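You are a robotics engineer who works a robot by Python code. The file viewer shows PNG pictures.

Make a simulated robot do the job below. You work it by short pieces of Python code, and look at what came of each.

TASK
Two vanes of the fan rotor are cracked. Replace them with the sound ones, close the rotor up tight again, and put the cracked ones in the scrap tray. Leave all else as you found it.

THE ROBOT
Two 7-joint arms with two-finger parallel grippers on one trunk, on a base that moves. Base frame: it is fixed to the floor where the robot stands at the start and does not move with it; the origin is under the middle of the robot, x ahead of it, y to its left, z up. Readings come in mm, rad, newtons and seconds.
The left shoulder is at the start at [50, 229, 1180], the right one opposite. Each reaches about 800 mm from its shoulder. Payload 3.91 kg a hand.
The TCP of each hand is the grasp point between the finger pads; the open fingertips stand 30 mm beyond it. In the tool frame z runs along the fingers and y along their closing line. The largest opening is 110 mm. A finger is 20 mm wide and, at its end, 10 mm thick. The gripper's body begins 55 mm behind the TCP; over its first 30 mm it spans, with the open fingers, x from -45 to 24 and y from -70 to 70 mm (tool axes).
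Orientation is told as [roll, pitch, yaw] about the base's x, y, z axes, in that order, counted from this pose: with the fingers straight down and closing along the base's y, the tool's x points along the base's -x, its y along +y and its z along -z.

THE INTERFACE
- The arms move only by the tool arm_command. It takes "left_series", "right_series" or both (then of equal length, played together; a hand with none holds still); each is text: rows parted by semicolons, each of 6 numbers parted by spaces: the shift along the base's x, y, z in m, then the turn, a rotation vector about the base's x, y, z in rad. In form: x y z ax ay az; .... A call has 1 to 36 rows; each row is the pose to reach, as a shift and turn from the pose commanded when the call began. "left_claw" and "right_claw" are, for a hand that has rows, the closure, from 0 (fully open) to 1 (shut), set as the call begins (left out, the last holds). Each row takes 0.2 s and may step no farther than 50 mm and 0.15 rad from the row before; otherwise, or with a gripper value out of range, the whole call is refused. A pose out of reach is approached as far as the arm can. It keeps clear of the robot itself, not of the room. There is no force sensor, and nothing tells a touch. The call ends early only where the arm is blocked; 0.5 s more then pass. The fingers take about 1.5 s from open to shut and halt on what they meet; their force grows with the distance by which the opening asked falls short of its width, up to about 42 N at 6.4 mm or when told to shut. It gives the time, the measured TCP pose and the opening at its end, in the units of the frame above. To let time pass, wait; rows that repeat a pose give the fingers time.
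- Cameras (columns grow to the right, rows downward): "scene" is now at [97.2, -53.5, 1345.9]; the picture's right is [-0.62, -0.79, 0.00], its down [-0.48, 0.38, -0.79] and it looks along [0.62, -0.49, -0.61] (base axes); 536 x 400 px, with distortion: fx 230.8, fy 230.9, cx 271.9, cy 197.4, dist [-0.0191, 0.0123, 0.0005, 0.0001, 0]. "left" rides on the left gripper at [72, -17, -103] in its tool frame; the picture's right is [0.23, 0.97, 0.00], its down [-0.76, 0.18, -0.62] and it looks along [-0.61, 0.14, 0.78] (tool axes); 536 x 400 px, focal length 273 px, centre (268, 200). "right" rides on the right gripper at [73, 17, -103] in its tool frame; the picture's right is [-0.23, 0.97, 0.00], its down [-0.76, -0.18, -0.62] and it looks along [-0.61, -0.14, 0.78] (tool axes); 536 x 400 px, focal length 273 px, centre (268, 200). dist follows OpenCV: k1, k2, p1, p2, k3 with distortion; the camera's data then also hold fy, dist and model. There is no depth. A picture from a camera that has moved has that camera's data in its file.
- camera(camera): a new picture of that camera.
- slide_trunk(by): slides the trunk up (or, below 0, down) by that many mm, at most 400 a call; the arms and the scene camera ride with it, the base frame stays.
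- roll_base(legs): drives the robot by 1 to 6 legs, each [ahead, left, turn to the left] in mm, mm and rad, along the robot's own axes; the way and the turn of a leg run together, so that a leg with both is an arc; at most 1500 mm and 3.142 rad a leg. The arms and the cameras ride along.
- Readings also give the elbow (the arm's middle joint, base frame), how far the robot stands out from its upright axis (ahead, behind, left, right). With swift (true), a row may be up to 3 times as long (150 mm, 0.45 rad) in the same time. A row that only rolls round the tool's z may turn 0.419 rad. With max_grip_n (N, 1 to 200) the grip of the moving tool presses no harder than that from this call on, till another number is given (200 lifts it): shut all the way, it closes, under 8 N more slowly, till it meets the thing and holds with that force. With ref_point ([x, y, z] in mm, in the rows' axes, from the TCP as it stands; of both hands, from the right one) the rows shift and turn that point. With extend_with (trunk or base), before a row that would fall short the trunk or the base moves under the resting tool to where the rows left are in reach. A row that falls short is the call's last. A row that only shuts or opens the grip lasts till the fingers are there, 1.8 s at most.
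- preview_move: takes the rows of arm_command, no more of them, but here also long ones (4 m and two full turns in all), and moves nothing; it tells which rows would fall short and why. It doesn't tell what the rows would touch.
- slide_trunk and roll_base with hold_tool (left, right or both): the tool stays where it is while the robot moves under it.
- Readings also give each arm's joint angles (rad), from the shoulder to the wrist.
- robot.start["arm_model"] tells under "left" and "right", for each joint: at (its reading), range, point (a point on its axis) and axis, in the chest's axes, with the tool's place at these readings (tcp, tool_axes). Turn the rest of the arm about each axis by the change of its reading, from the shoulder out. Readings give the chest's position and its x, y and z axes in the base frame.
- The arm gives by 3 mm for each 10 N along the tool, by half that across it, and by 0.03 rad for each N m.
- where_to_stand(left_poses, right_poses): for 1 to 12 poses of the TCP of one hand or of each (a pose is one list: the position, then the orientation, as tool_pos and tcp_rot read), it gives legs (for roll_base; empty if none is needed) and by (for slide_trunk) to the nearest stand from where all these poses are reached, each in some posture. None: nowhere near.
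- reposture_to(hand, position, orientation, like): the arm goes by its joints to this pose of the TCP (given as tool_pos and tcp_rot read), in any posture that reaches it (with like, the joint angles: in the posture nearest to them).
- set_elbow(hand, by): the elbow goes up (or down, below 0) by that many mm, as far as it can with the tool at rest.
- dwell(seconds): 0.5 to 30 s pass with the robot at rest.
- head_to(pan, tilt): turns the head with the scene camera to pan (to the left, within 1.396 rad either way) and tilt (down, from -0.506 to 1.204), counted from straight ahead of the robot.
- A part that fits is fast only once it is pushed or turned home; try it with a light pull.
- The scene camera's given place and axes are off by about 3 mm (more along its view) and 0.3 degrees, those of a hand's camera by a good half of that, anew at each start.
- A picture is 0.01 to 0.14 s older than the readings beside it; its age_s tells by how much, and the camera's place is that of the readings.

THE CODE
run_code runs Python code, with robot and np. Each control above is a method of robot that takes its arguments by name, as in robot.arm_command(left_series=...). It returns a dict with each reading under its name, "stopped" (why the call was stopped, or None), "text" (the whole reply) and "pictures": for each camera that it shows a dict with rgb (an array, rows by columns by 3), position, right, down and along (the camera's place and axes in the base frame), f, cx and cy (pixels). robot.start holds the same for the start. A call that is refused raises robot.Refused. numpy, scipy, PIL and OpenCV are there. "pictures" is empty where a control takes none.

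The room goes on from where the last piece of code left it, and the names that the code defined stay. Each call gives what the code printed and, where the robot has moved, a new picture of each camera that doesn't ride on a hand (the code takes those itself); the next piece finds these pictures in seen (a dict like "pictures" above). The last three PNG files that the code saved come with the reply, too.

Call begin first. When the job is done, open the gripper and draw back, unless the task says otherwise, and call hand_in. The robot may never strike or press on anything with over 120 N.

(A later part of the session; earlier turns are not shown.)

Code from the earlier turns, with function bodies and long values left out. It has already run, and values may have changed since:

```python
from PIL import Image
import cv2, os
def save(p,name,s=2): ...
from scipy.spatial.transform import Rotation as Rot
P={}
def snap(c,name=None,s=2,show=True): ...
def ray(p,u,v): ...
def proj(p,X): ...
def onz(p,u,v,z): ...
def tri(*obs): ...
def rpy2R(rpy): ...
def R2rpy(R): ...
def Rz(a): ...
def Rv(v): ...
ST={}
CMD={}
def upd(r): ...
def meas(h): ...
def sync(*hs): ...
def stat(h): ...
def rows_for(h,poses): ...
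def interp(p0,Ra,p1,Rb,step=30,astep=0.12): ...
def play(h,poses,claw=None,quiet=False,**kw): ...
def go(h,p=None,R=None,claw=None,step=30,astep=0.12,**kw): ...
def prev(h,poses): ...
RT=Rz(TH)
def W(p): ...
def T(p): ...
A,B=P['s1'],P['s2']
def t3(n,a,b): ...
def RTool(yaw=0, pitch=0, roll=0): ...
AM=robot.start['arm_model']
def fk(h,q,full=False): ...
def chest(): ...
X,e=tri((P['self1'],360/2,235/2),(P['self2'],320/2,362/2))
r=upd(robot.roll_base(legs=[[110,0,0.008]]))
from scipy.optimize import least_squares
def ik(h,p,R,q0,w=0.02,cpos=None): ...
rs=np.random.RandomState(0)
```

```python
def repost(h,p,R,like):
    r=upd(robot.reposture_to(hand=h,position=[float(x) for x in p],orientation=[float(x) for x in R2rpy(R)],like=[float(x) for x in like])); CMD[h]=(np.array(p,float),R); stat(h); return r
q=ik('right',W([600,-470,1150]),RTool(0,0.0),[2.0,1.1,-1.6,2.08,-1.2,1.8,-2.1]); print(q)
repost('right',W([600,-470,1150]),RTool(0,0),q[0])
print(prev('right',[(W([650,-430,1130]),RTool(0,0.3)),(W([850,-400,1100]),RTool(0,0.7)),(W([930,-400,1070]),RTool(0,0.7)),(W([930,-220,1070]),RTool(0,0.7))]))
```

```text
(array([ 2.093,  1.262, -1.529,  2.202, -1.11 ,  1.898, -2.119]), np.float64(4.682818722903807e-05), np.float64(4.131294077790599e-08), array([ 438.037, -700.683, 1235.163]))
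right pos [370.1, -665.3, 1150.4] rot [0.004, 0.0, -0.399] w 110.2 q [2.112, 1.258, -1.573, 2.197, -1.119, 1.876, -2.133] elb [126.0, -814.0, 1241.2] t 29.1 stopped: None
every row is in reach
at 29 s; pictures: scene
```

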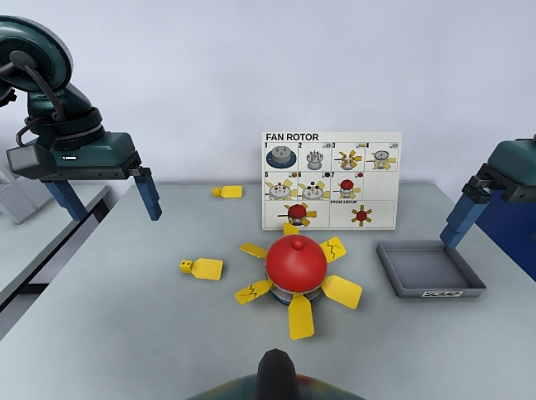

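```python
C=snap('scene','s3',show=False)
print([ (T(X),e) for X,e in [tri((B,782/3-.33,322/3-.33),(C,261.5,131.5)),tri((B,785/3-.33,561/3-.33),(C,262,229.5)),tri((B,1116/3-.33,322/3-.33),(C,402,131.5))]])
go('right',W([700,-430,1130]),RTool(0,0.3))
go('right',W([880,-360,1090]),RTool(0,0.7))
def show(p,name,s=3,rot=True,crop=None):
    im=Image.fromarray(p['rgb'])
    if crop: im=im.crop(crop)
    im=im.resize((int(im.width*s),int(im.height*s)),Image.BICUBIC)
    if rot: im=im.rotate(180)
    im.save(name+'.png')
p=snap('right','card1',show=False); show(p,'card1')
```

```text
[(array([1052.619, -150.599, 1087.812]), [0.7, 0.7]), (array([ 909.562, -150.626,  827.829]), [0.5, 0.5]), (array([1065.265, -570.672, 1083.87 ]), [0.2, 0.2])]
right pos [477.3, -670.3, 1129.8] rot [0.003, -0.297, -0.397] w 110.2 q [2.028, 1.086, -1.632, 2.105, -1.464, 1.599, -2.122] elb [181.3, -814.8, 1246.9] t 30.4 stopped: None
   err [ 0.007 -1.651 -0.2  ] [0.004 0.002 0.004]
right pos [670.7, -675.1, 1091.7] rot [-0.004, -0.701, -0.398] w 110.2 q [1.827, 0.714, -1.74, 1.717, -1.998, 1.187, -2.023] elb [299.4, -776.7, 1237.2] t 32.5 stopped: None
   err [ 0.357 -0.83   1.7  ] [-0.003  0.    -0.001]
at 33 s; pictures: scene, card1.png
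```

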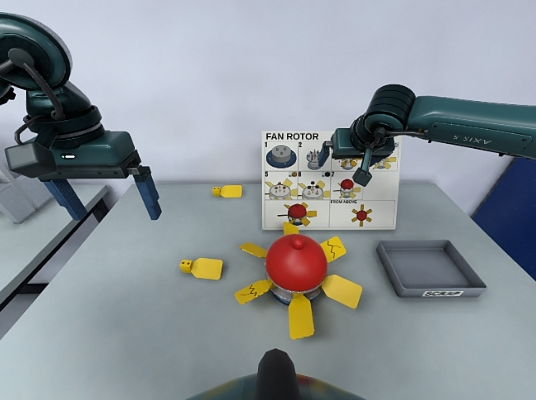

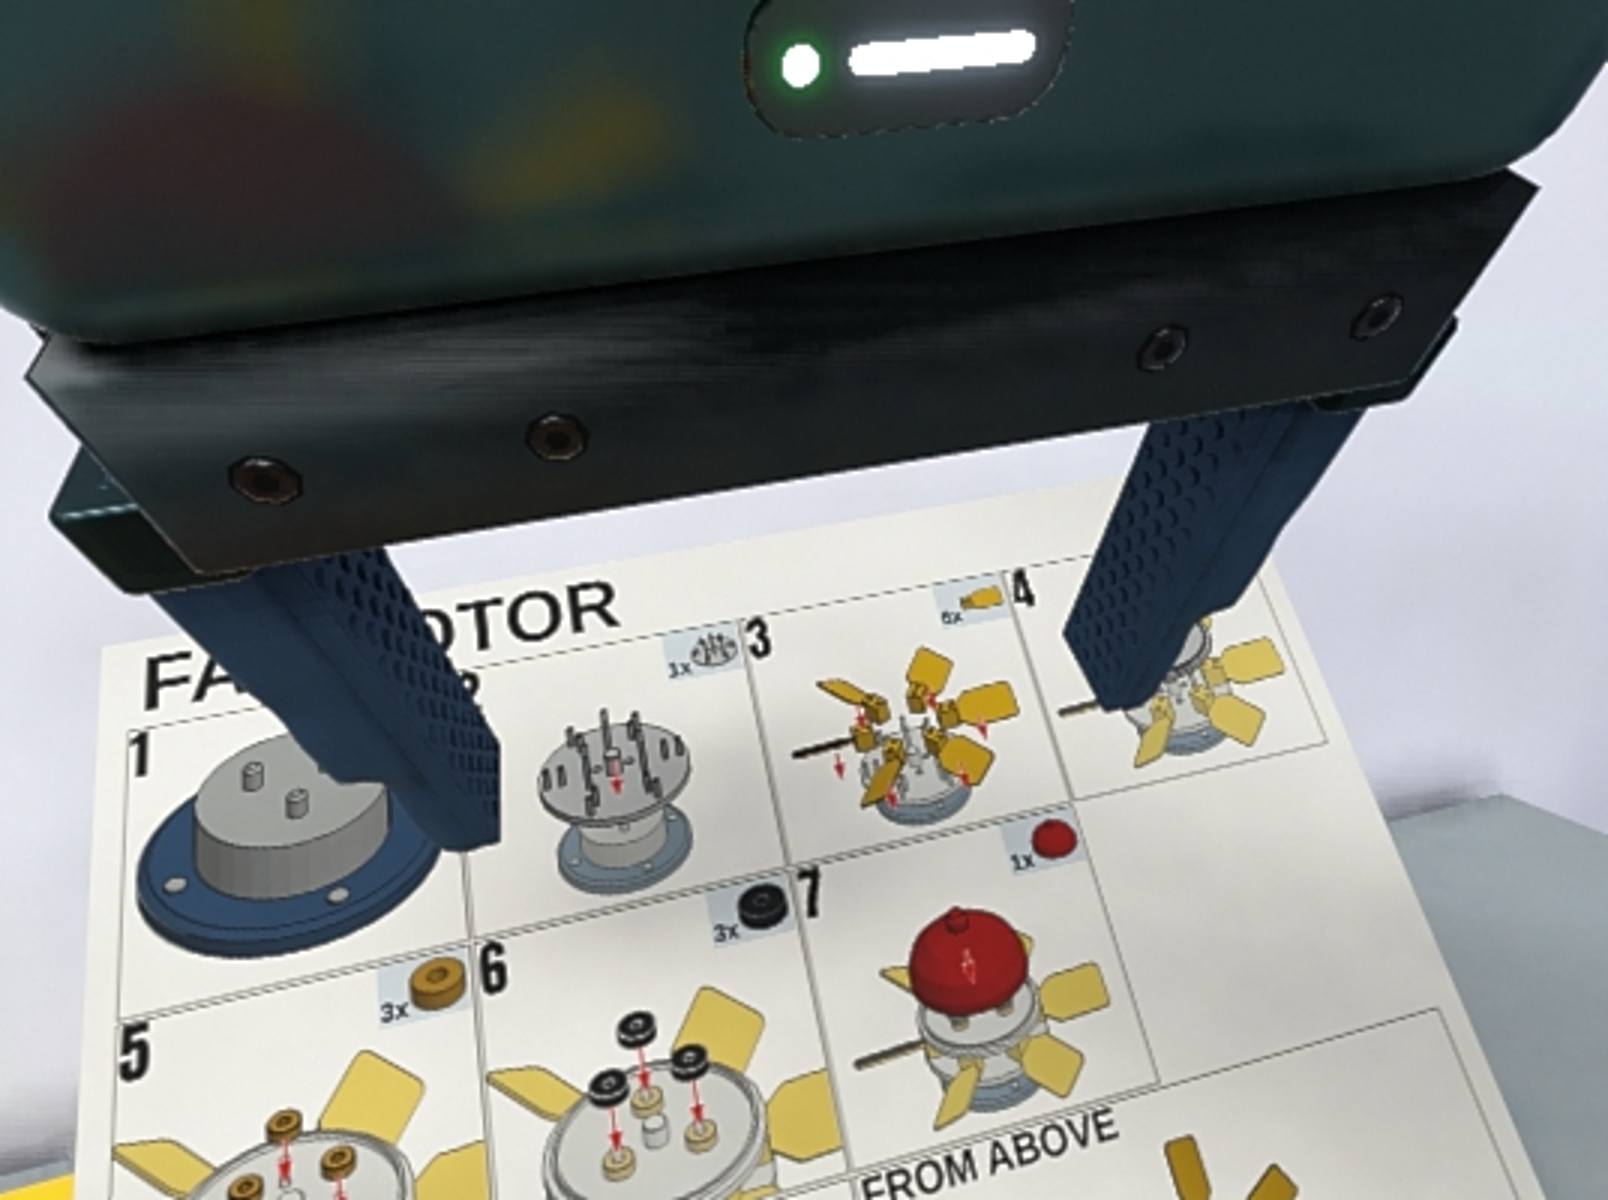

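```python
c0=np.array([910,-150.6,828.]); cu=np.array([145,0,259.]); cu/=np.linalg.norm(cu); cr=np.array([0.02,-1,0]); cn=np.array([-cu[2],0,cu[0]])
def rect(p,o,a,b,w,h,s,interp=cv2.INTER_CUBIC):
    # o: top-left corner (base frame), a: right, b: down
    uu,vv=np.meshgrid(np.arange(int(w*s))/s,np.arange(int(h*s))/s)
    X=o+uu[...,None]*a+vv[...,None]*b
    m=proj(p,X.reshape(-1,3)).reshape(uu.shape+(2,)).astype(np.float32)
    return cv2.remap(p['rgb'],m[...,0],m[...,1],interp)
def cardview(u,v,name):
    tcp=c0+cr*u+cu*(v+12)+cn*58
    go('right',W(tcp),RTool(0,0.72),quiet=True)
    p=snap('right',name,show=False)
    return rect(p,W(c0+cr*(u-110)+cu*(v+60)),W(cr),W(-cu),220,130,6)
ims=[cardview(310,228,'cA'),cardview(150,228,'cB')]
Image.fromarray(np.vstack(ims)).save('cardA.png')
ims=[cardview(110,140,'cC')]
go('right',W(c0+cr*110+cu*228+cn*70),quiet=True)
stat('right')
Image.fromarray(np.vstack(ims)).save('cardB.png')
```

```text
right pos [785.7, -614.2, 1061.9] rot [0.001, -0.715, -0.401] w 110.2 q [1.733, 0.288, -1.759, 1.203, -1.99, 1.086, -2.07] elb [397.0, -690.4, 1223.3] t 37.7 stopped: None
at 38 s; pictures: scene, cardA.png, cardB.png
```

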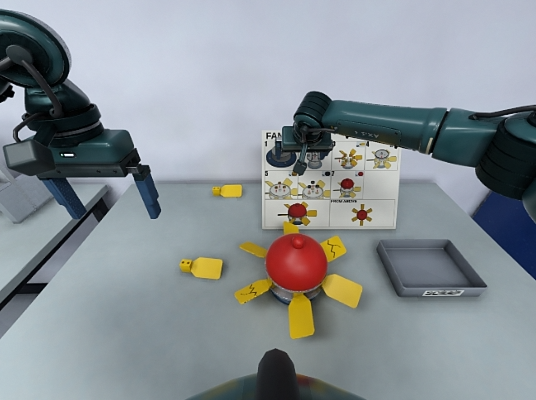

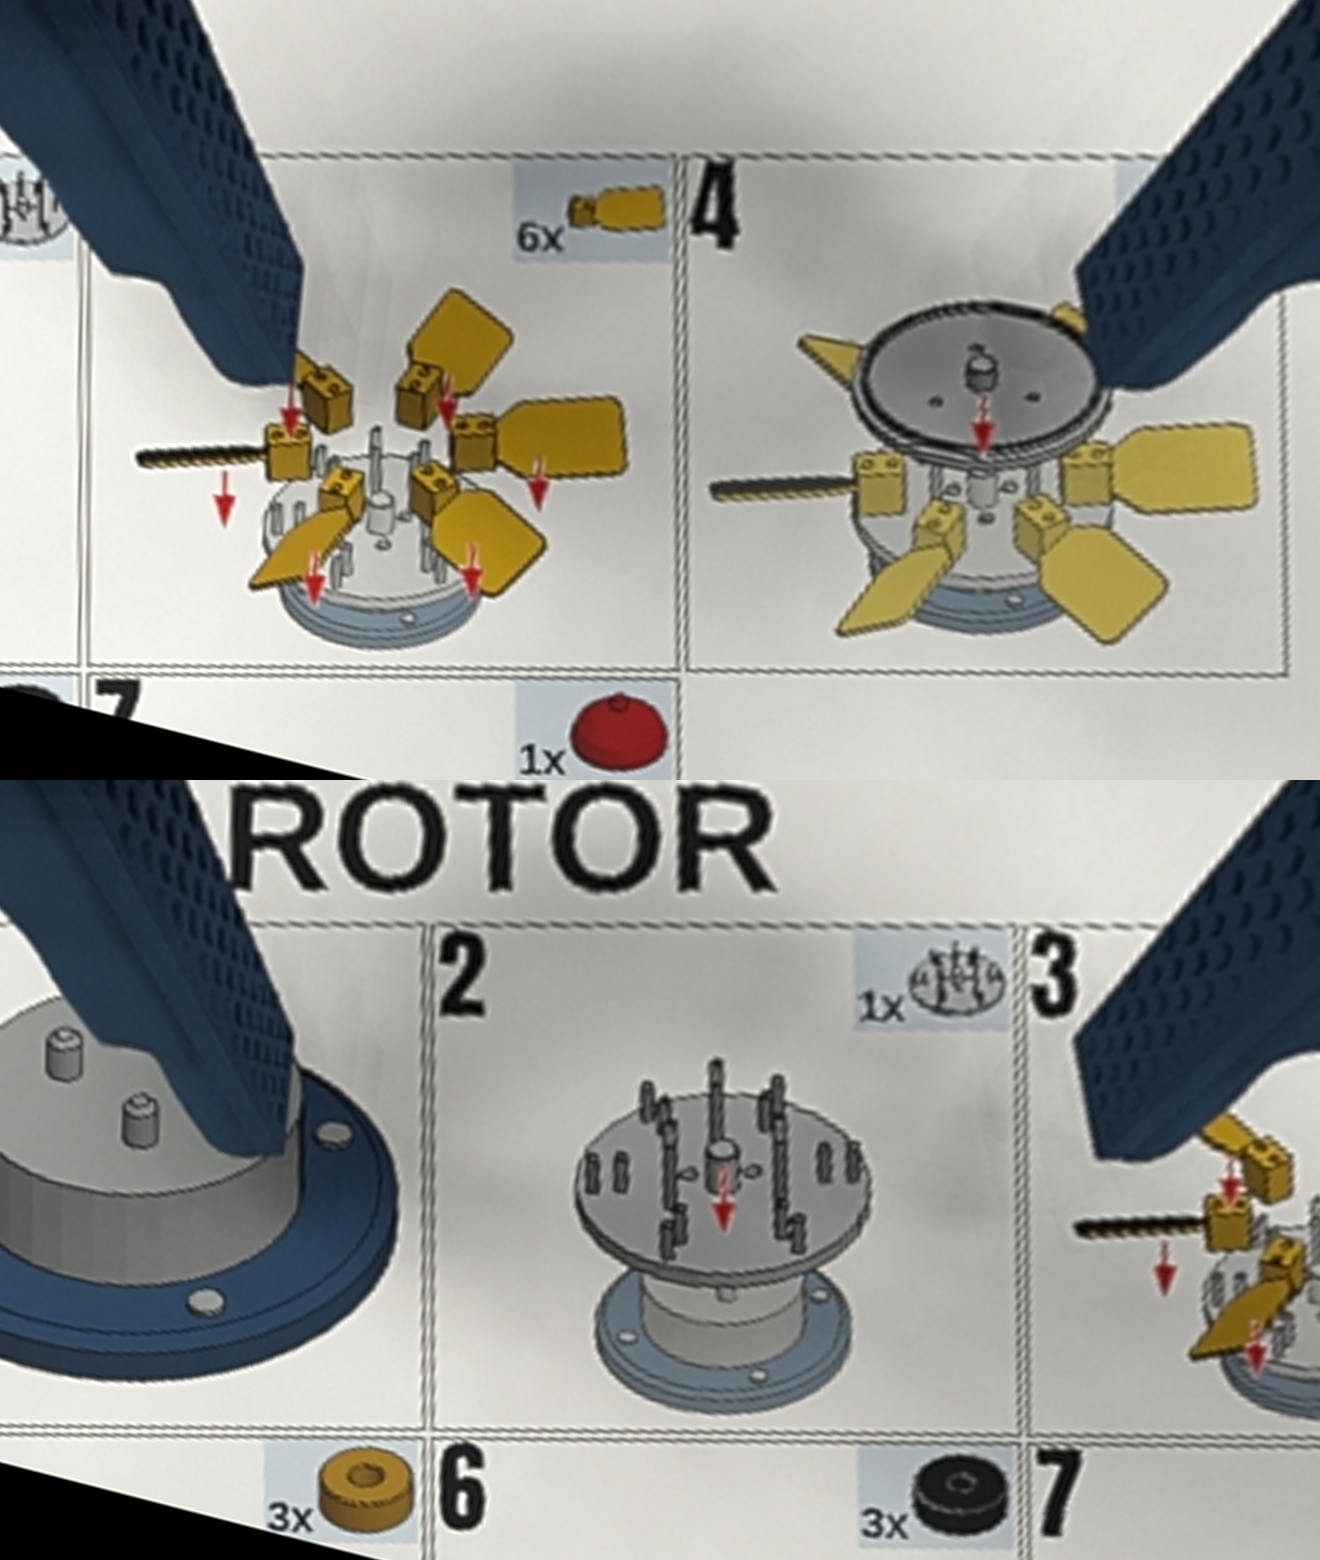

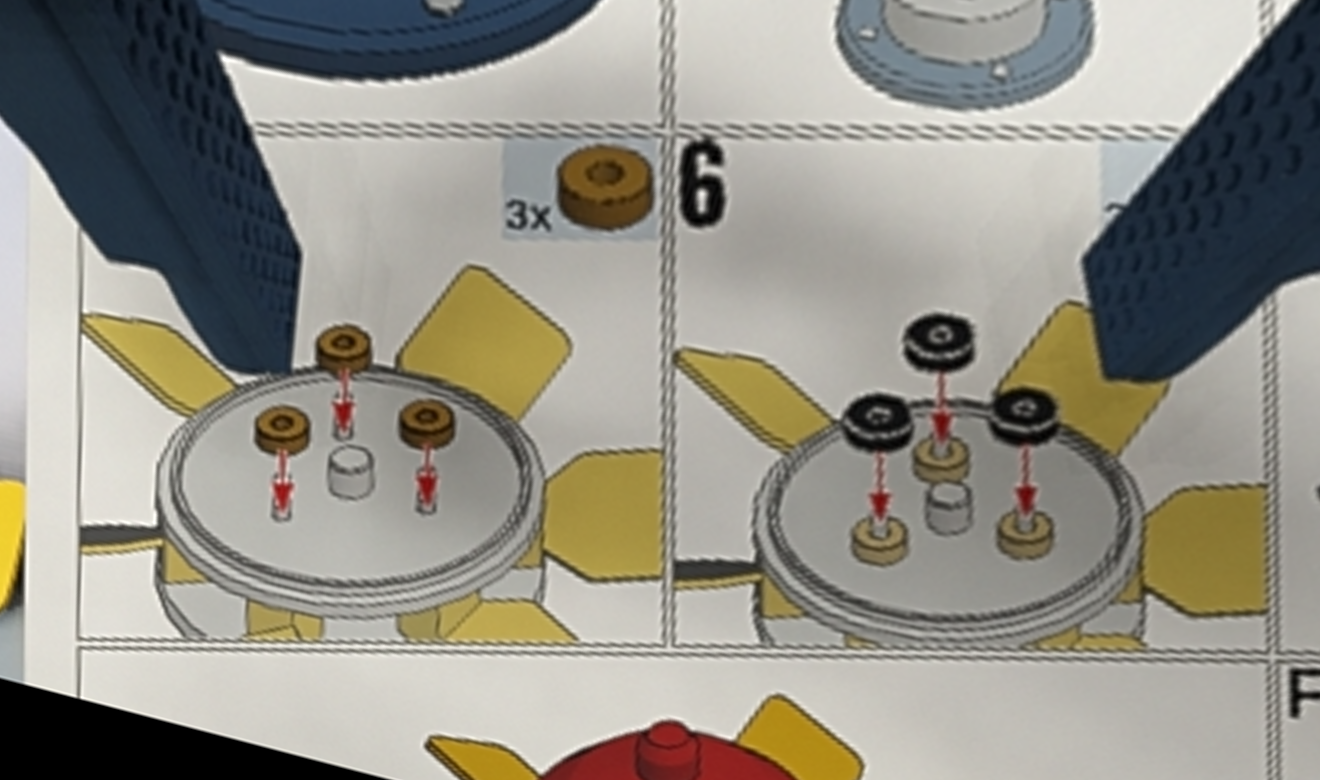

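```python
im=cardview(260,140,'cD'); Image.fromarray(im).save('cardC.png')
go('right',W([880,-400,1090]),RTool(0,0.6),quiet=True)
go('right',W([720,-237,1090]),RTool(0,0.0))
p=snap('right','r1',show=False); show(p,'r1')
go('right',W([630,-237,1000]),RTool(0,0.5))
p=snap('right','r2',show=False); show(p,'r2')
```

```text
right pos [567.8, -499.3, 1091.4] rot [0.003, 0.001, -0.399] w 110.2 q [1.887, 0.419, -1.642, 1.703, -1.276, 1.588, -1.862] elb [363.1, -715.0, 1267.0] t 42.8 stopped: None
   err [-3.072 -0.627  1.4  ] [ 0.003 -0.     0.001]
right pos [487.8, -462.5, 1001.0] rot [0.005, -0.504, -0.401] w 110.2 q [1.88, 0.387, -1.869, 2.37, -1.967, 1.447, -1.103] elb [367.2, -713.3, 1262.6] t 44.3 stopped: None
   err [-0.176  1.125  1.   ] [ 0.002 -0.005  0.001]
at 44 s; pictures: scene, cardC.png, r1.png, r2.png
```

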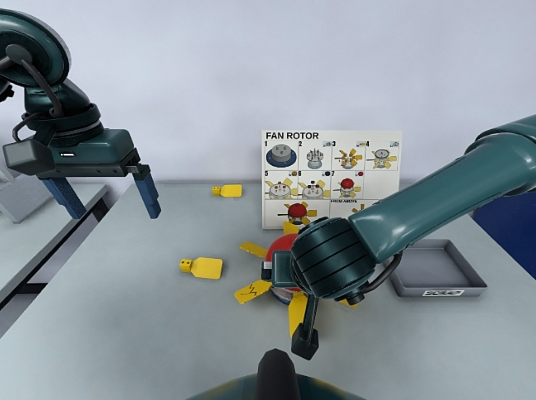

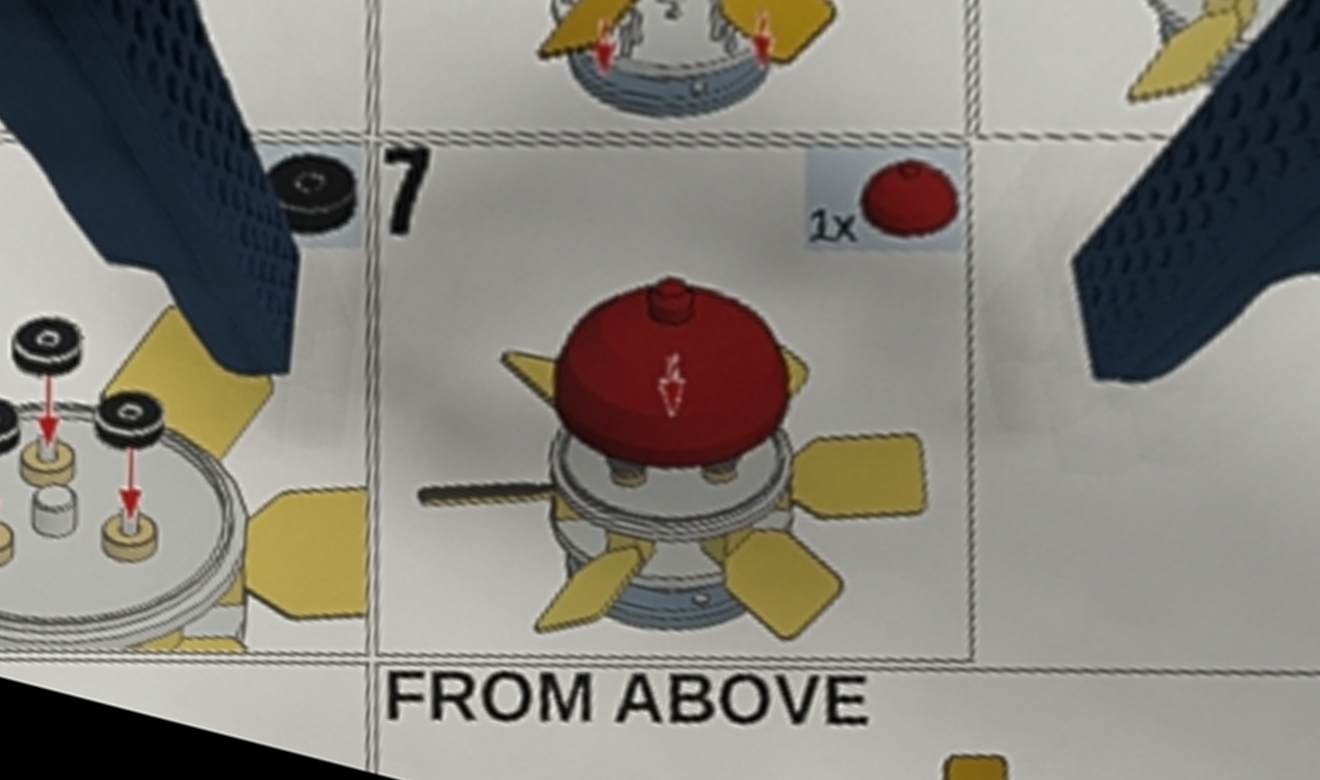

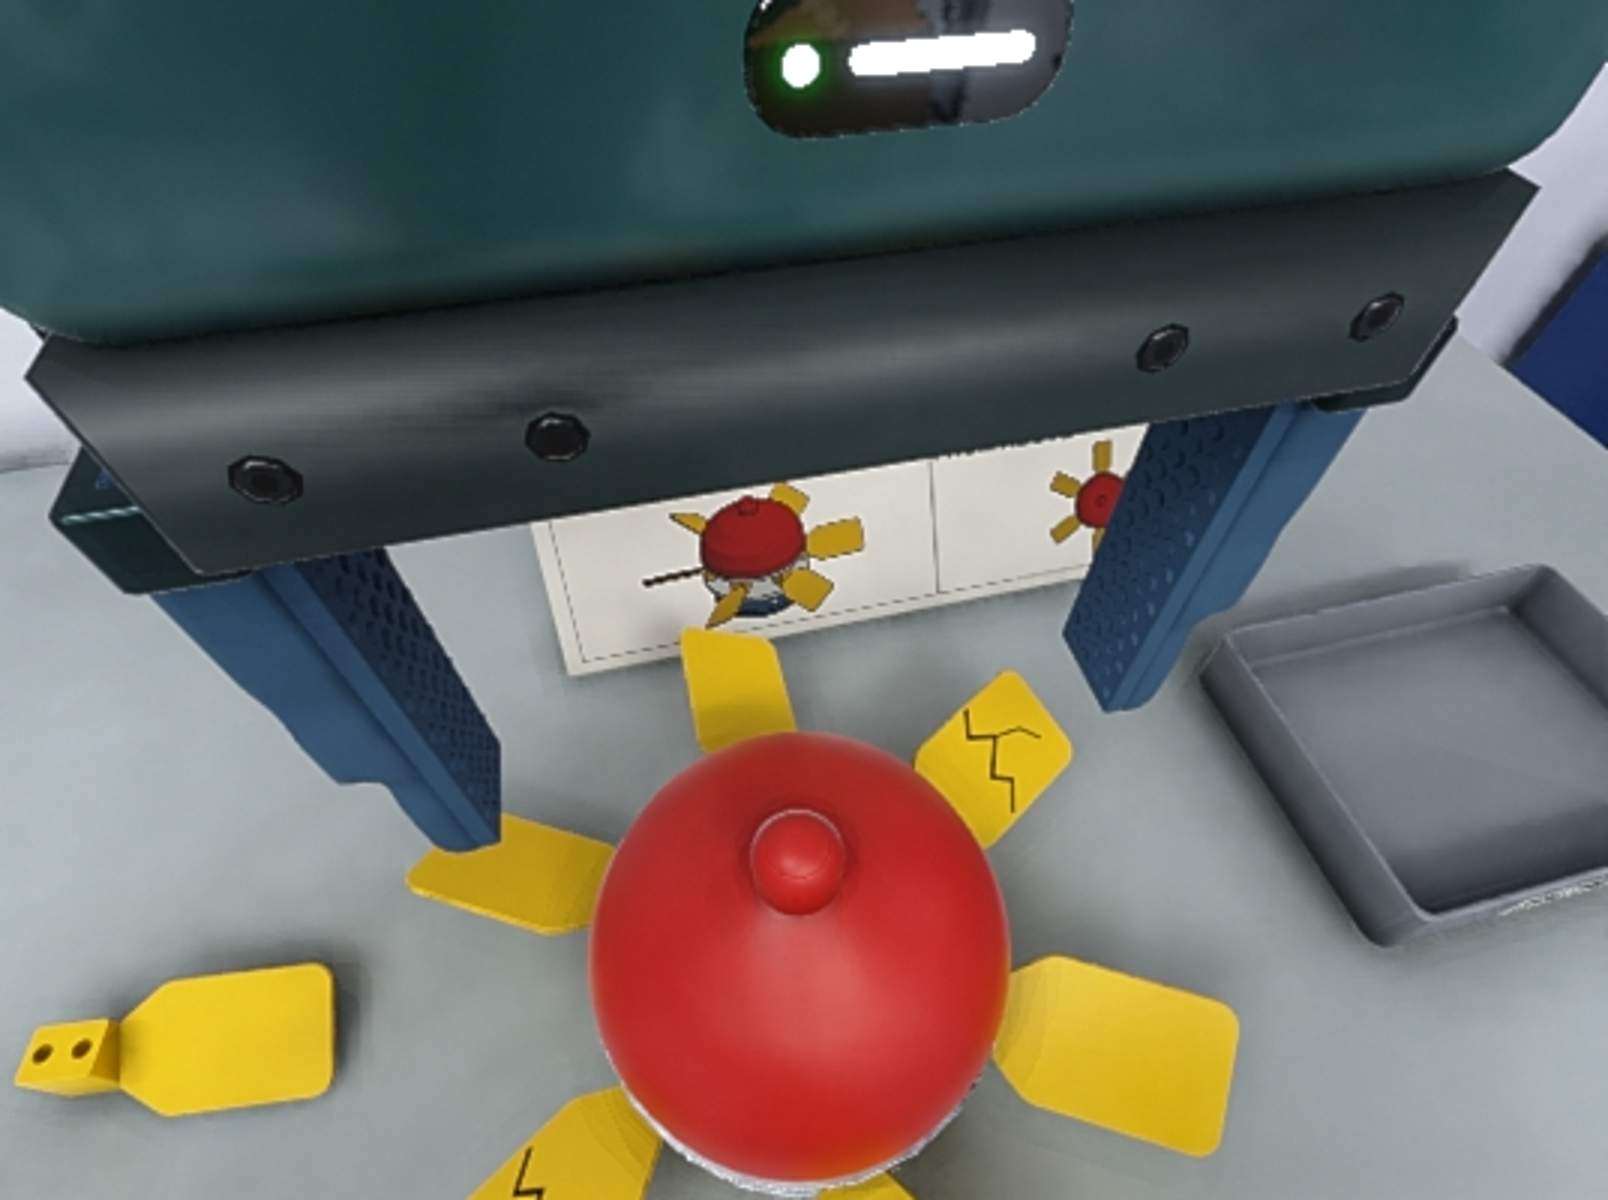

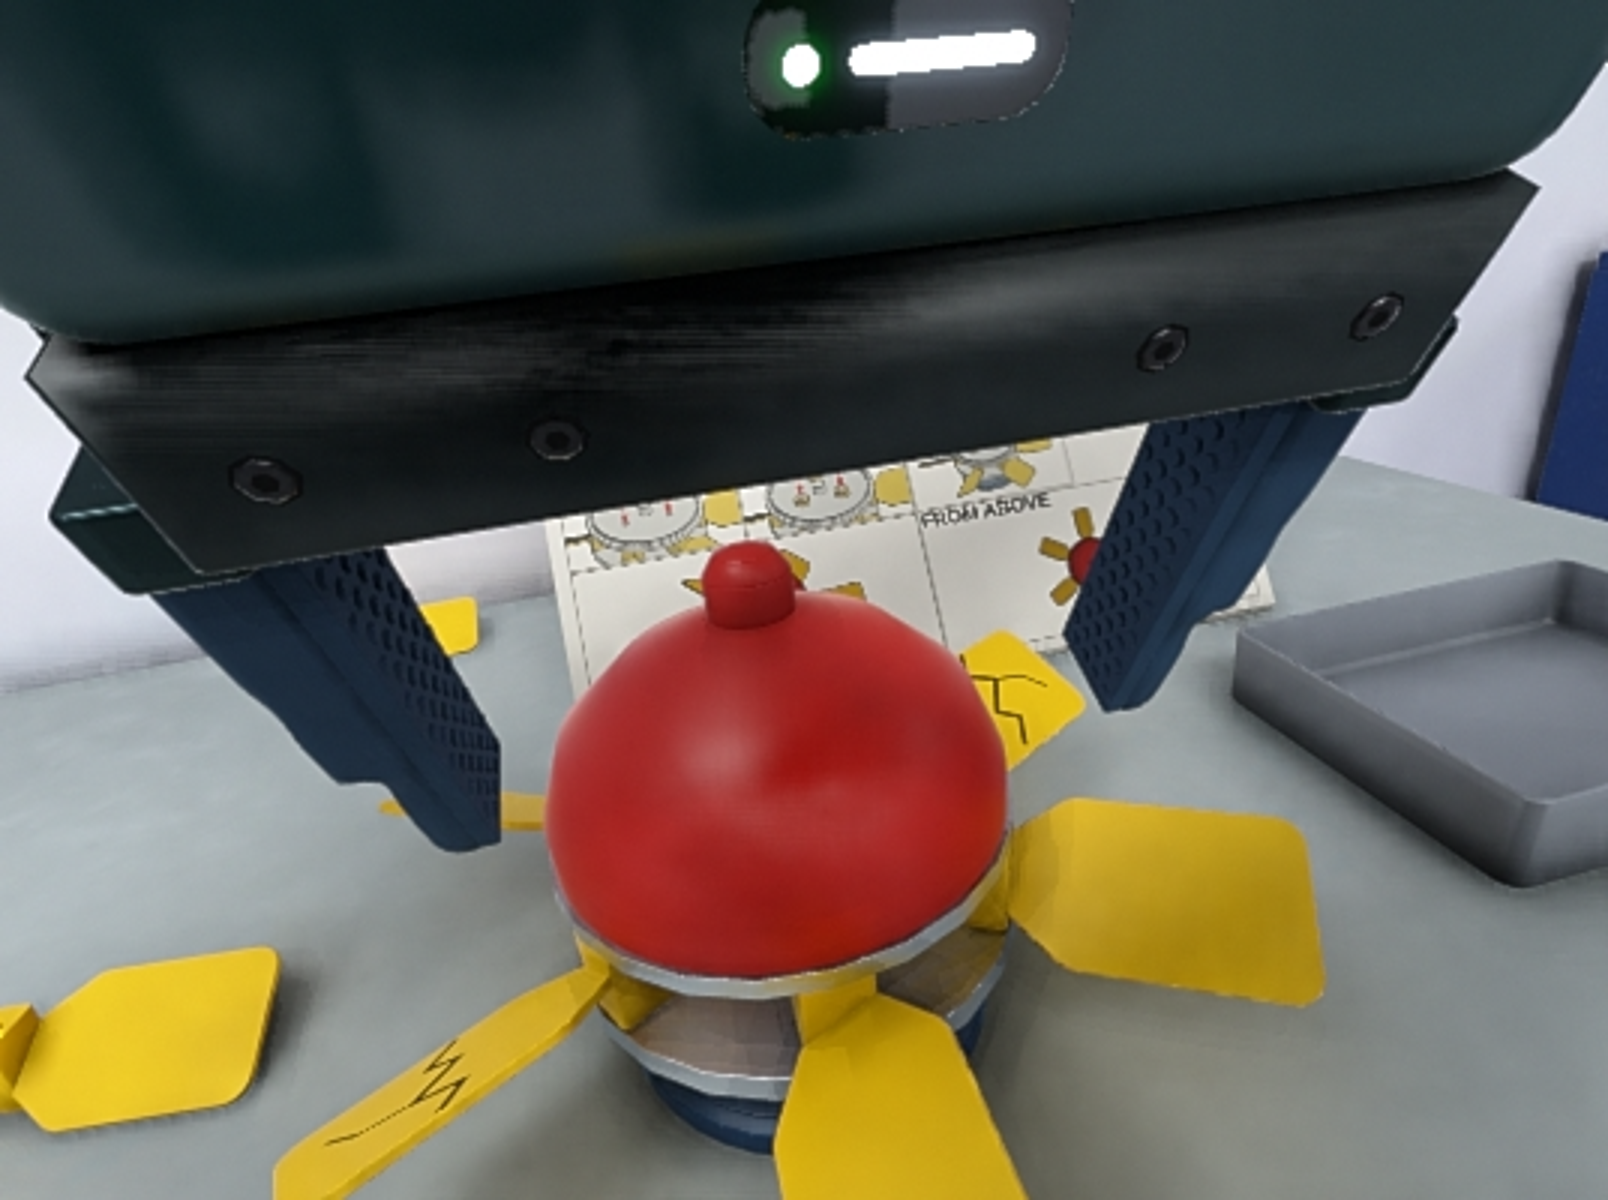

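```python
def D(name,U,V,s=3): return (P[name],536-U/s,400-V/s)
def tt(*obs):
    X,e=tri(*obs); print(T(X),e); return T(X)
tt(D('r1',797,853),D('r2',746,562))
tt(D('r1',1040,738),D('r2',1047,686))
tt(D('r1',1013,811),D('r2',1025,743))
tt(D('r1',528,1150),D('r2',456,1042))
tt(D('r1',570,676),D('r2',580,700))
def circle(c,r,n=72,frameT=True):
    a=np.linspace(0,2*np.pi,n); pts=np.array(c)+r*np.stack([np.cos(a),np.sin(a),0*a],1)
    return pts@RT.T if frameT else pts
def overlay(p,curves,name,s=3,rot=True,crop=None,col=(0,255,255)):
    im=cv2.resize(p['rgb'],None,fx=s,fy=s,interpolation=cv2.INTER_CUBIC)
    for c in curves:
        uv=proj(p,c)*s-0.5+(0.5*s if 'dist' in p else 0)
        if len(uv)==1: cv2.drawMarker(im,tuple(np.round(uv[0]).astype(int)),col,cv2.MARKER_CROSS,9,1)
        else: cv2.polylines(im,[np.round(uv*16).astype(np.int32)],False,col,1,cv2.LINE_AA,4)
    if rot: im=im[::-1,::-1]
    if crop: im=im[crop[1]:crop[3],crop[0]:crop[2]]
    if name: Image.fromarray(np.ascontiguousarray(im)).save(name+'.png')
    return im
cx,cy=728,-237
cur=[circle([cx,cy,z],r) for z,r in [(975,10),(960,10),(900,65),(893,65),(866,65),(823,55)]]
a=overlay(P['r1'],cur,None,crop=(400,500,1300,1200));b=overlay(P['r2'],cur,None,crop=(400,500,1300,1200))
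Image.fromarray(np.hstack([a,b])).save('ov.png')
```

```text
[ 728.723 -238.013  979.092] [0.1, 0.1]
[ 792.892 -359.851  878.573] [0.3, 0.3]
[ 766.511 -337.712  872.274] [0.1, 0.1]
[ 692.696 -137.875  870.583] [0.0, 0.0]
[ 878.229 -161.53   869.934] [0.3, 0.3]
at 44 s; pictures: ov.png
```

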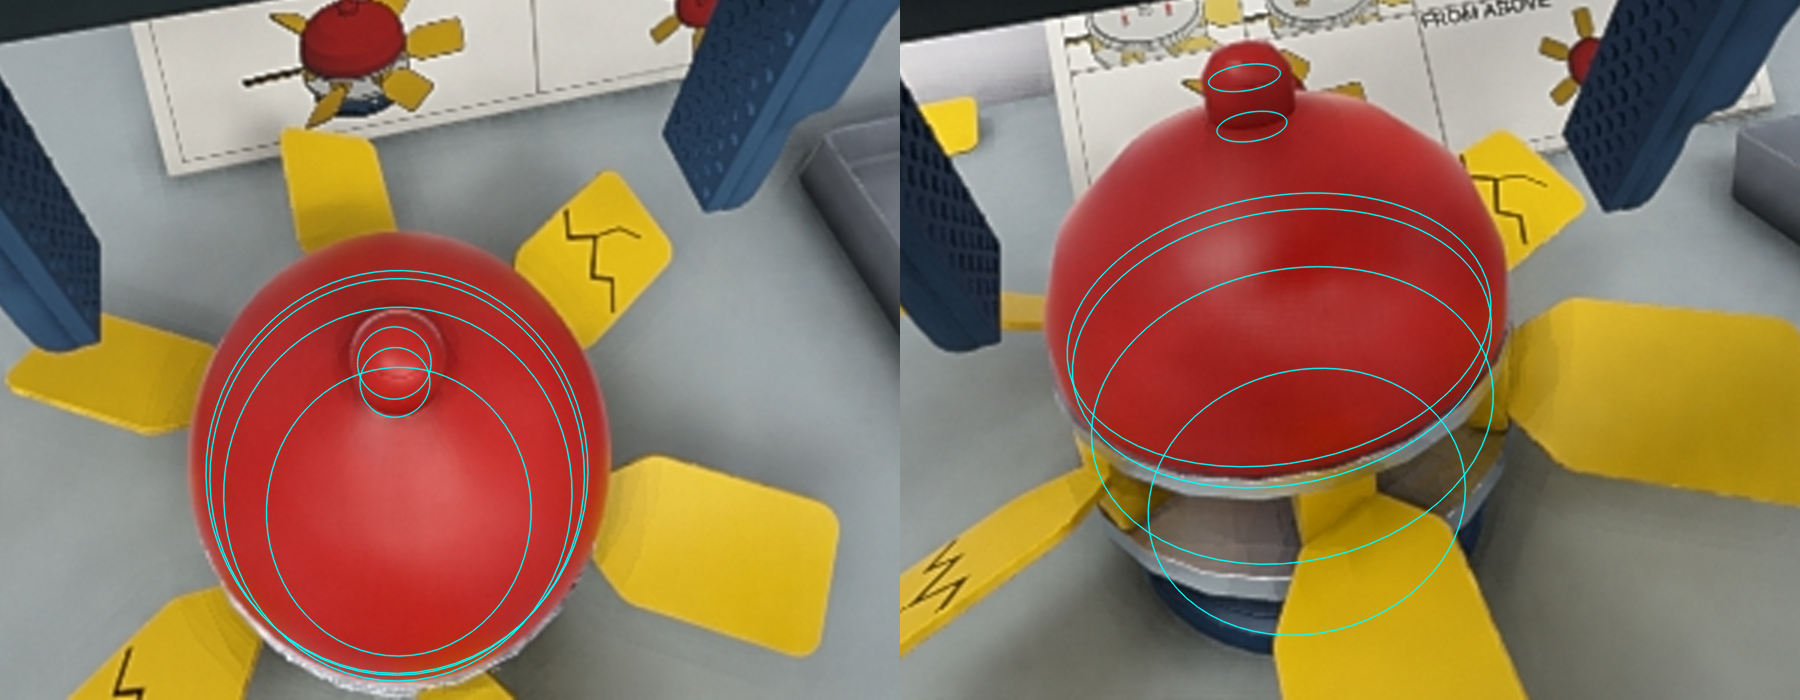

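```python
def track(p0,p1,uv,win=21):
    g0=cv2.cvtColor(p0['rgb'],cv2.COLOR_RGB2GRAY);g1=cv2.cvtColor(p1['rgb'],cv2.COLOR_RGB2GRAY)
    a,st,_=cv2.calcOpticalFlowPyrLK(g0,g1,np.float32(uv).reshape(-1,1,2),None,winSize=(win,win),maxLevel=2,criteria=(3,50,0.001))
    return a[:,0]
go('right',W([720,-237,1060]),RTool(0,0.0),quiet=True)
p0=snap('right','t0',show=False); m0=meas('right')[0]
Xs=np.array([W([792.9,-359.8,878.6]),W([766.5,-337.7,872.3]),W([692.7,-137.9,870.6])])
uv0=proj(p0,Xs)
def rep(tag):
    p=snap('right',show=False)
    act=track(p0,p,uv0)-uv0; pred=proj(p,Xs)-uv0
    print(tag,'t',ST['time_s'],'read err',T(meas('right')[0]-CMD['right'][0]),'cam',T(p['position']-p0['position']),'act',act.mean(0),'pred',pred.mean(0))
rep('same')
for i in range(3):
    upd(robot.dwell(seconds=1)); rep('dwell')
for d in ([0,0,30],[30,0,0],[0,30,0],[-30,0,0],[0,-30,0],[0,0,30]):
    go('right',W(np.array([720,-237,1060])+d),quiet=True); go('right',W([720,-237,1060]),quiet=True); rep(str(d))
    upd(robot.dwell(seconds=1)); rep('  dwell')
```

```text
same t 45.7 read err [-0.651 -0.956 -1.1  ] cam [0. 0. 0.] act [-0.107  0.057] pred [0. 0.]
dwell t 46.7 read err [-0.612 -1.048 -1.2  ] cam [ 0.365 -0.606 -0.1  ] act [ 0.066 -0.856] pred [ 0.498 -1.408]
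dwell t 47.7 read err [-0.612 -1.048 -1.3  ] cam [ 0.365 -0.606 -0.1  ] act [ 0.084 -0.824] pred [ 0.495 -1.366]
dwell t 48.7 read err [-0.612 -1.048 -1.3  ] cam [ 0.365 -0.606 -0.1  ] act [ 0.076 -0.825] pred [ 0.522 -1.367]
[0, 0, 30] t 50.0 read err [-1.812  0.507 -0.9  ] cam [-1.505  0.992 -0.2  ] act [-0.421  0.494] pred [-0.182  0.172]
  dwell t 51.0 read err [-1.642  0.362 -0.6  ] cam [-1.388  0.716  0.2  ] act [-0.476  0.47 ] pred [-0.199 -0.179]
[30, 0, 0] t 52.2 read err [-0.625  1.552 -1.8  ] cam [-0.613  0.935 -0.3  ] act [-1.28  -0.537] pred [-0.437 -0.725]
  dwell t 53.2 read err [-0.572  1.683 -2.1  ] cam [ 0.73   1.612 -1.3  ] act [-1.39  -0.094] pred [-1.297 -1.043]
[0, 30, 0] t 54.5 read err [-1.122 -0.613 -0.2  ] cam [-0.305 -0.563  0.2  ] act [-0.201 -0.555] pred [ 0.639 -1.896]
  dwell t 55.5 read err [-1.161 -0.52  -0.3  ] cam [-0.198 -0.301  0.1  ] act [-0.39  -0.142] pred [ 0.84  -1.565]
[-30, 0, 0] t 57.0 read err [-0.247 -1.654 -0.4  ] cam [0.368 0.156 0.5  ] act [ 0.128 -1.026] pred [-0.191 -1.295]
  dwell t 58.0 read err [-0.654 -1.718 -0.2  ] cam [-0.177 -1.378  0.3  ] act [ 0.179 -1.126] pred [ 1.357 -1.496]
[0, -30, 0] t 59.5 read err [-0.7   -0.326  0.5  ] cam [-0.28  -0.878  0.4  ] act [ 0.176 -0.963] pred [ 1.346 -1.294]
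  dwell t 60.5 read err [-0.729 -0.772  0.4  ] cam [-0.362 -1.456  0.2  ] act [ 0.151 -0.854] pred [ 1.465 -1.252]
[0, 0, 30] t 61.8 read err [-0.835 -1.034 -0.3  ] cam [1.449 0.938 1.7  ] act [-0.351 -1.417] pred [-1.49  -2.867]
  dwell t 62.8 read err [-0.612 -1.048 -0.2  ] cam [1.75 0.74 1.9 ] act [-0.532 -1.496] pred [-1.56  -3.108]
at 63 s; pictures: scene
```

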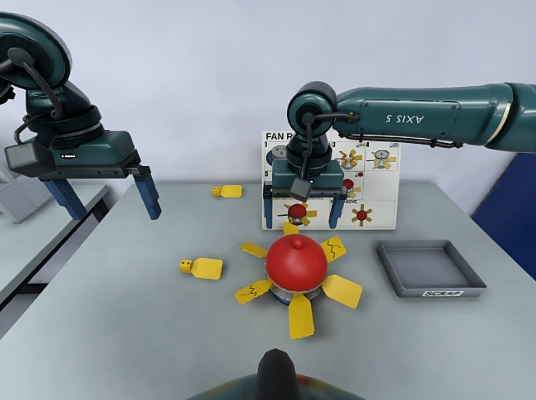

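```python
print(prev('left',[(W([680,40,1050]),RTool(-0.6,0.5)),(W([690,-40,970]),RTool(-1.35,0.95))]))
go('left',W([680,40,1050]),RTool(-0.6,0.5)); go('left',W([690,-40,970]),RTool(-1.35,0.95))
go('right',W([728.7,-238,1030]),RTool(0,0),claw=0.5)
go('right',W([728.7,-238,996]),step=10)
p=snap('right','k1',show=False); show(p,'k1',2)
p=snap('left','k2',show=False); show(p,'k2',2)
```

```text
left hand would fall short: row 2 (row 2: joint 7 at its end (1 is at the shoulder); short by 68.0 mm and 0.541 rad; another posture of the arm reaches the last pose; with extend_with the robot looks for a place from which the rows are in reach)
left pos [641.6, -227.4, 1050.7] rot [-0.003, -0.504, -0.998] w 109.9 q [1.77, 1.307, -1.637, 2.34, -1.665, 1.168, -2.67] elb [529.9, 144.9, 1198.1] t 64.6 stopped: None
   err [-0.298  0.562  0.7  ] [-0.005  0.     0.001]
left pos [631.4, -256.6, 1019.3] rot [-0.048, -0.673, -1.247] w 109.9 q [1.655, 1.332, -1.719, 2.318, -1.653, 0.836, -2.998] elb [528.8, 147.1, 1185.4] t 65.6 stopped: None
   err [11.445 48.941 49.3  ] [0.276 0.054 0.465]
right pos [578.9, -504.2, 1028.8] rot [-0.001, 0.002, -0.398] w 55.6 q [1.805, 0.41, -1.742, 1.703, -1.368, 1.47, -1.876] elb [372.7, -717.1, 1248.2] t 66.6 stopped: None
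   err [ 0.404 -1.218 -1.2  ] [-0.     0.002  0.002]
right pos [577.5, -504.2, 996.4] rot [-0.001, 0.002, -0.398] w 55.6 q [1.747, 0.408, -1.777, 1.717, -1.429, 1.417, -1.861] elb [377.3, -719.8, 1228.9] t 67.8 stopped: None
   err [-0.996 -1.218  0.4  ] [-0.     0.002  0.002]
at 68 s; pictures: scene, k1.png, k2.png
```

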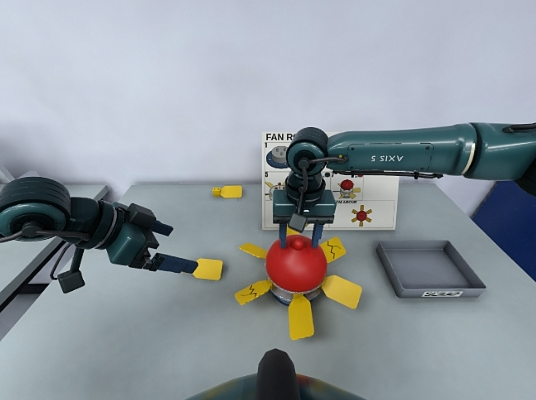

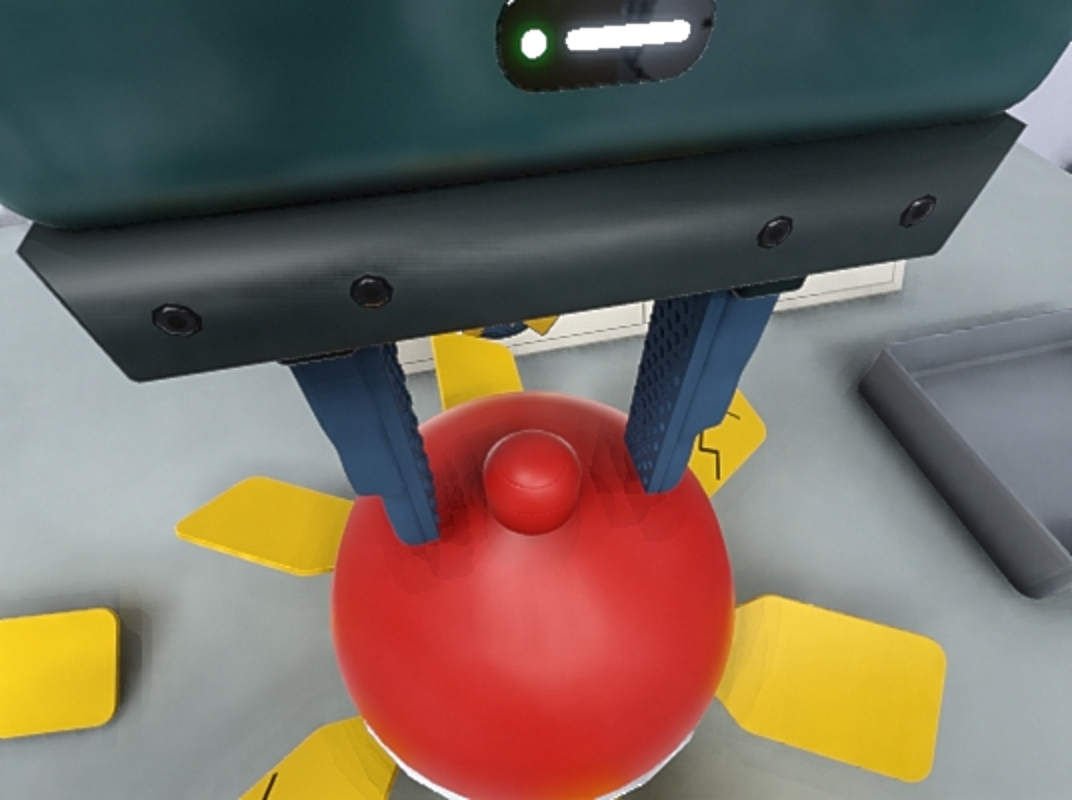

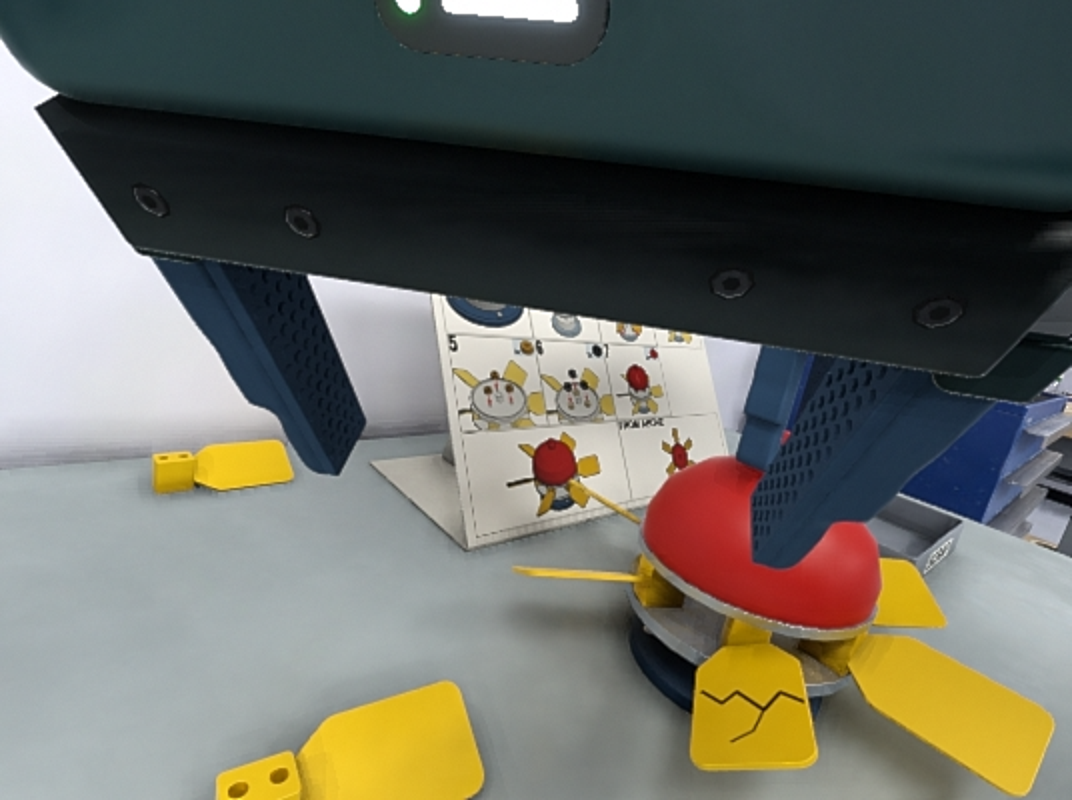

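```python
sync('left')
go('left',W([660,80,1080]),RTool(-0.6,0.5))
q=ik('left',W([660,80,1080]),RTool(-0.6,0.5),[1.7,1.3,-1.7,2.3,1.5,-1.1,0.4]); print(q)
repost('left',W([660,80,1080]),RTool(-0.6,0.5),q[0])
print(prev('left',[(W([690,-40,970]),RTool(-1.35,0.95))]))
```

```text
left pos [637.2, -181.7, 1081.1] rot [-0.005, -0.502, -1.003] w 109.9 q [1.824, 1.468, -1.564, 2.353, -1.511, 1.257, -2.833] elb [489.4, 170.8, 1192.6] t 69.1 stopped: None
   err [-1.854  1.631  1.1  ] [-0.004  0.003 -0.005]
(array([ 1.833,  1.465, -1.583,  2.355,  1.616, -1.249,  0.316]), np.float64(6.65064881323615e-05), np.float64(8.713559318705214e-08), array([ 386.318,  351.616, 1196.242]))
left pos [638.4, -183.5, 1079.3] rot [-0.003, -0.5, -0.999] w 109.9 q [1.559, 1.463, -1.311, 2.354, 1.597, -1.267, 0.316] elb [492.7, 172.5, 1192.3] t 73.6 stopped: None
every row is in reach
at 74 s; pictures: scene
```

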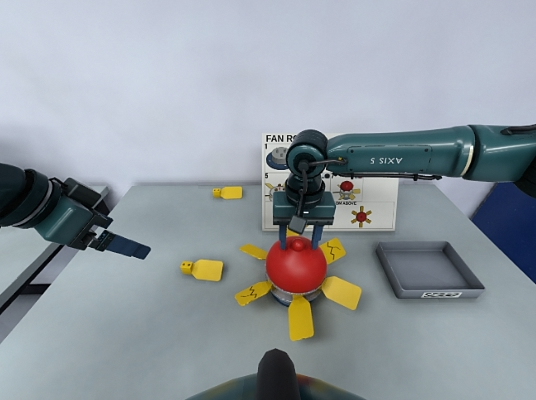

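```python
def go(h,p=None,R=None,claw=None,step=30,astep=0.12,check=True,**kw):
    p0,Ra=CMD[h]
    p=p0 if p is None else np.array(p,float); R=Ra if R is None else R
    poses=interp(p0,Ra,p,R,step,astep)
    if check and (np.linalg.norm(p-p0)>15 or np.linalg.norm(Rot.from_matrix(R@Ra.T).as_rotvec())>0.1):
        t=prev(h,[poses[i] for i in sorted(set(np.linspace(0,len(poses)-1,min(len(poses),30)).astype(int)))])
        if 'every row is in reach' not in t: raise Exception(t)
    return play(h,poses,claw,**kw)
def grip(h,c,f=None,quiet=False):
    kw={} if f is None else {'max_grip_n':f}
    r=play(h,[CMD[h]],claw=c,quiet=True,**kw)
    if not quiet: print(h,'width',ST[h+'_grip_width'],'err',T(meas(h)[0]-CMD[h][0]),r['stopped'])
    return r
def two(na,nb,name,s=2):
    a=Image.fromarray(P[na]['rgb']).rotate(180).crop((0,100,536,400)); b=Image.fromarray(P[nb]['rgb']).rotate(180).crop((0,100,536,400))
    im=Image.new('RGB',(536,600)); im.paste(a,(0,0)); im.paste(b,(0,300)); im.resize((int(536*s),int(600*s)),Image.BICUBIC).save(name+'.png')
def both(name,s=2):
    snap('right',name+'R',show=False); snap('left',name+'L',show=False); two(name+'R',name+'L',name,s)
go('left',W([690,-40,970]),RTool(-1.35,0.95))
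go('right',W([728.7,-238,993]),quiet=True)
r=grip('right',1.0); print(r['text'])
both('k3')
```

```text
left pos [619.5, -304.1, 971.0] rot [-0.001, -0.954, -1.751] w 109.9 q [1.121, 1.204, -1.419, 2.079, 1.979, -0.63, -0.864] elb [542.0, 125.8, 1134.7] t 75.7 stopped: None
   err [-0.455  1.441  1.   ] [-0.004  0.001 -0.002]
right width 24.5 err [-0.708  0.658  1.2  ] None
time_s: 77.2
left_tool_pos: [619.6, -303.9, 971.0]
left_tcp_rot: [-0.002, -0.956, -1.747]
left_grip_width: 109.9
left_joint angles: [1.122, 1.204, -1.421, 2.079, 1.976, -0.628, -0.86]
left_elbow: [542.0, 125.8, 1134.7]
right_tool_pos: [578.1, -502.1, 994.2]
right_tcp_rot: [-0.001, 0.0, -0.398]
right_grip_width: 24.5
right_joint angles: [1.737, 0.405, -1.784, 1.716, -1.442, 1.407, -1.857]
right_elbow: [372.6, -721.2, 1228.2]
right joints allow a turn about the tool's z of: [5.236, -1.047]
trunk travel left (down, up): [-406.0, 97.0]
robot x, y, heading: [189.8, -278.6, -0.399]
stands out: [488.0, 295.0, 576.0, 394.0]
chest position: [191.7, -279.3, 1185.9]
chest axes: [[0.9217, -0.3879, 0.0002], [0.3879, 0.9217, -0.0003], [-0.0001, 0.0003, 1.0]]
head pan, tilt: [0.0, 0.658]
at 77 s; pictures: scene, k3.png
```

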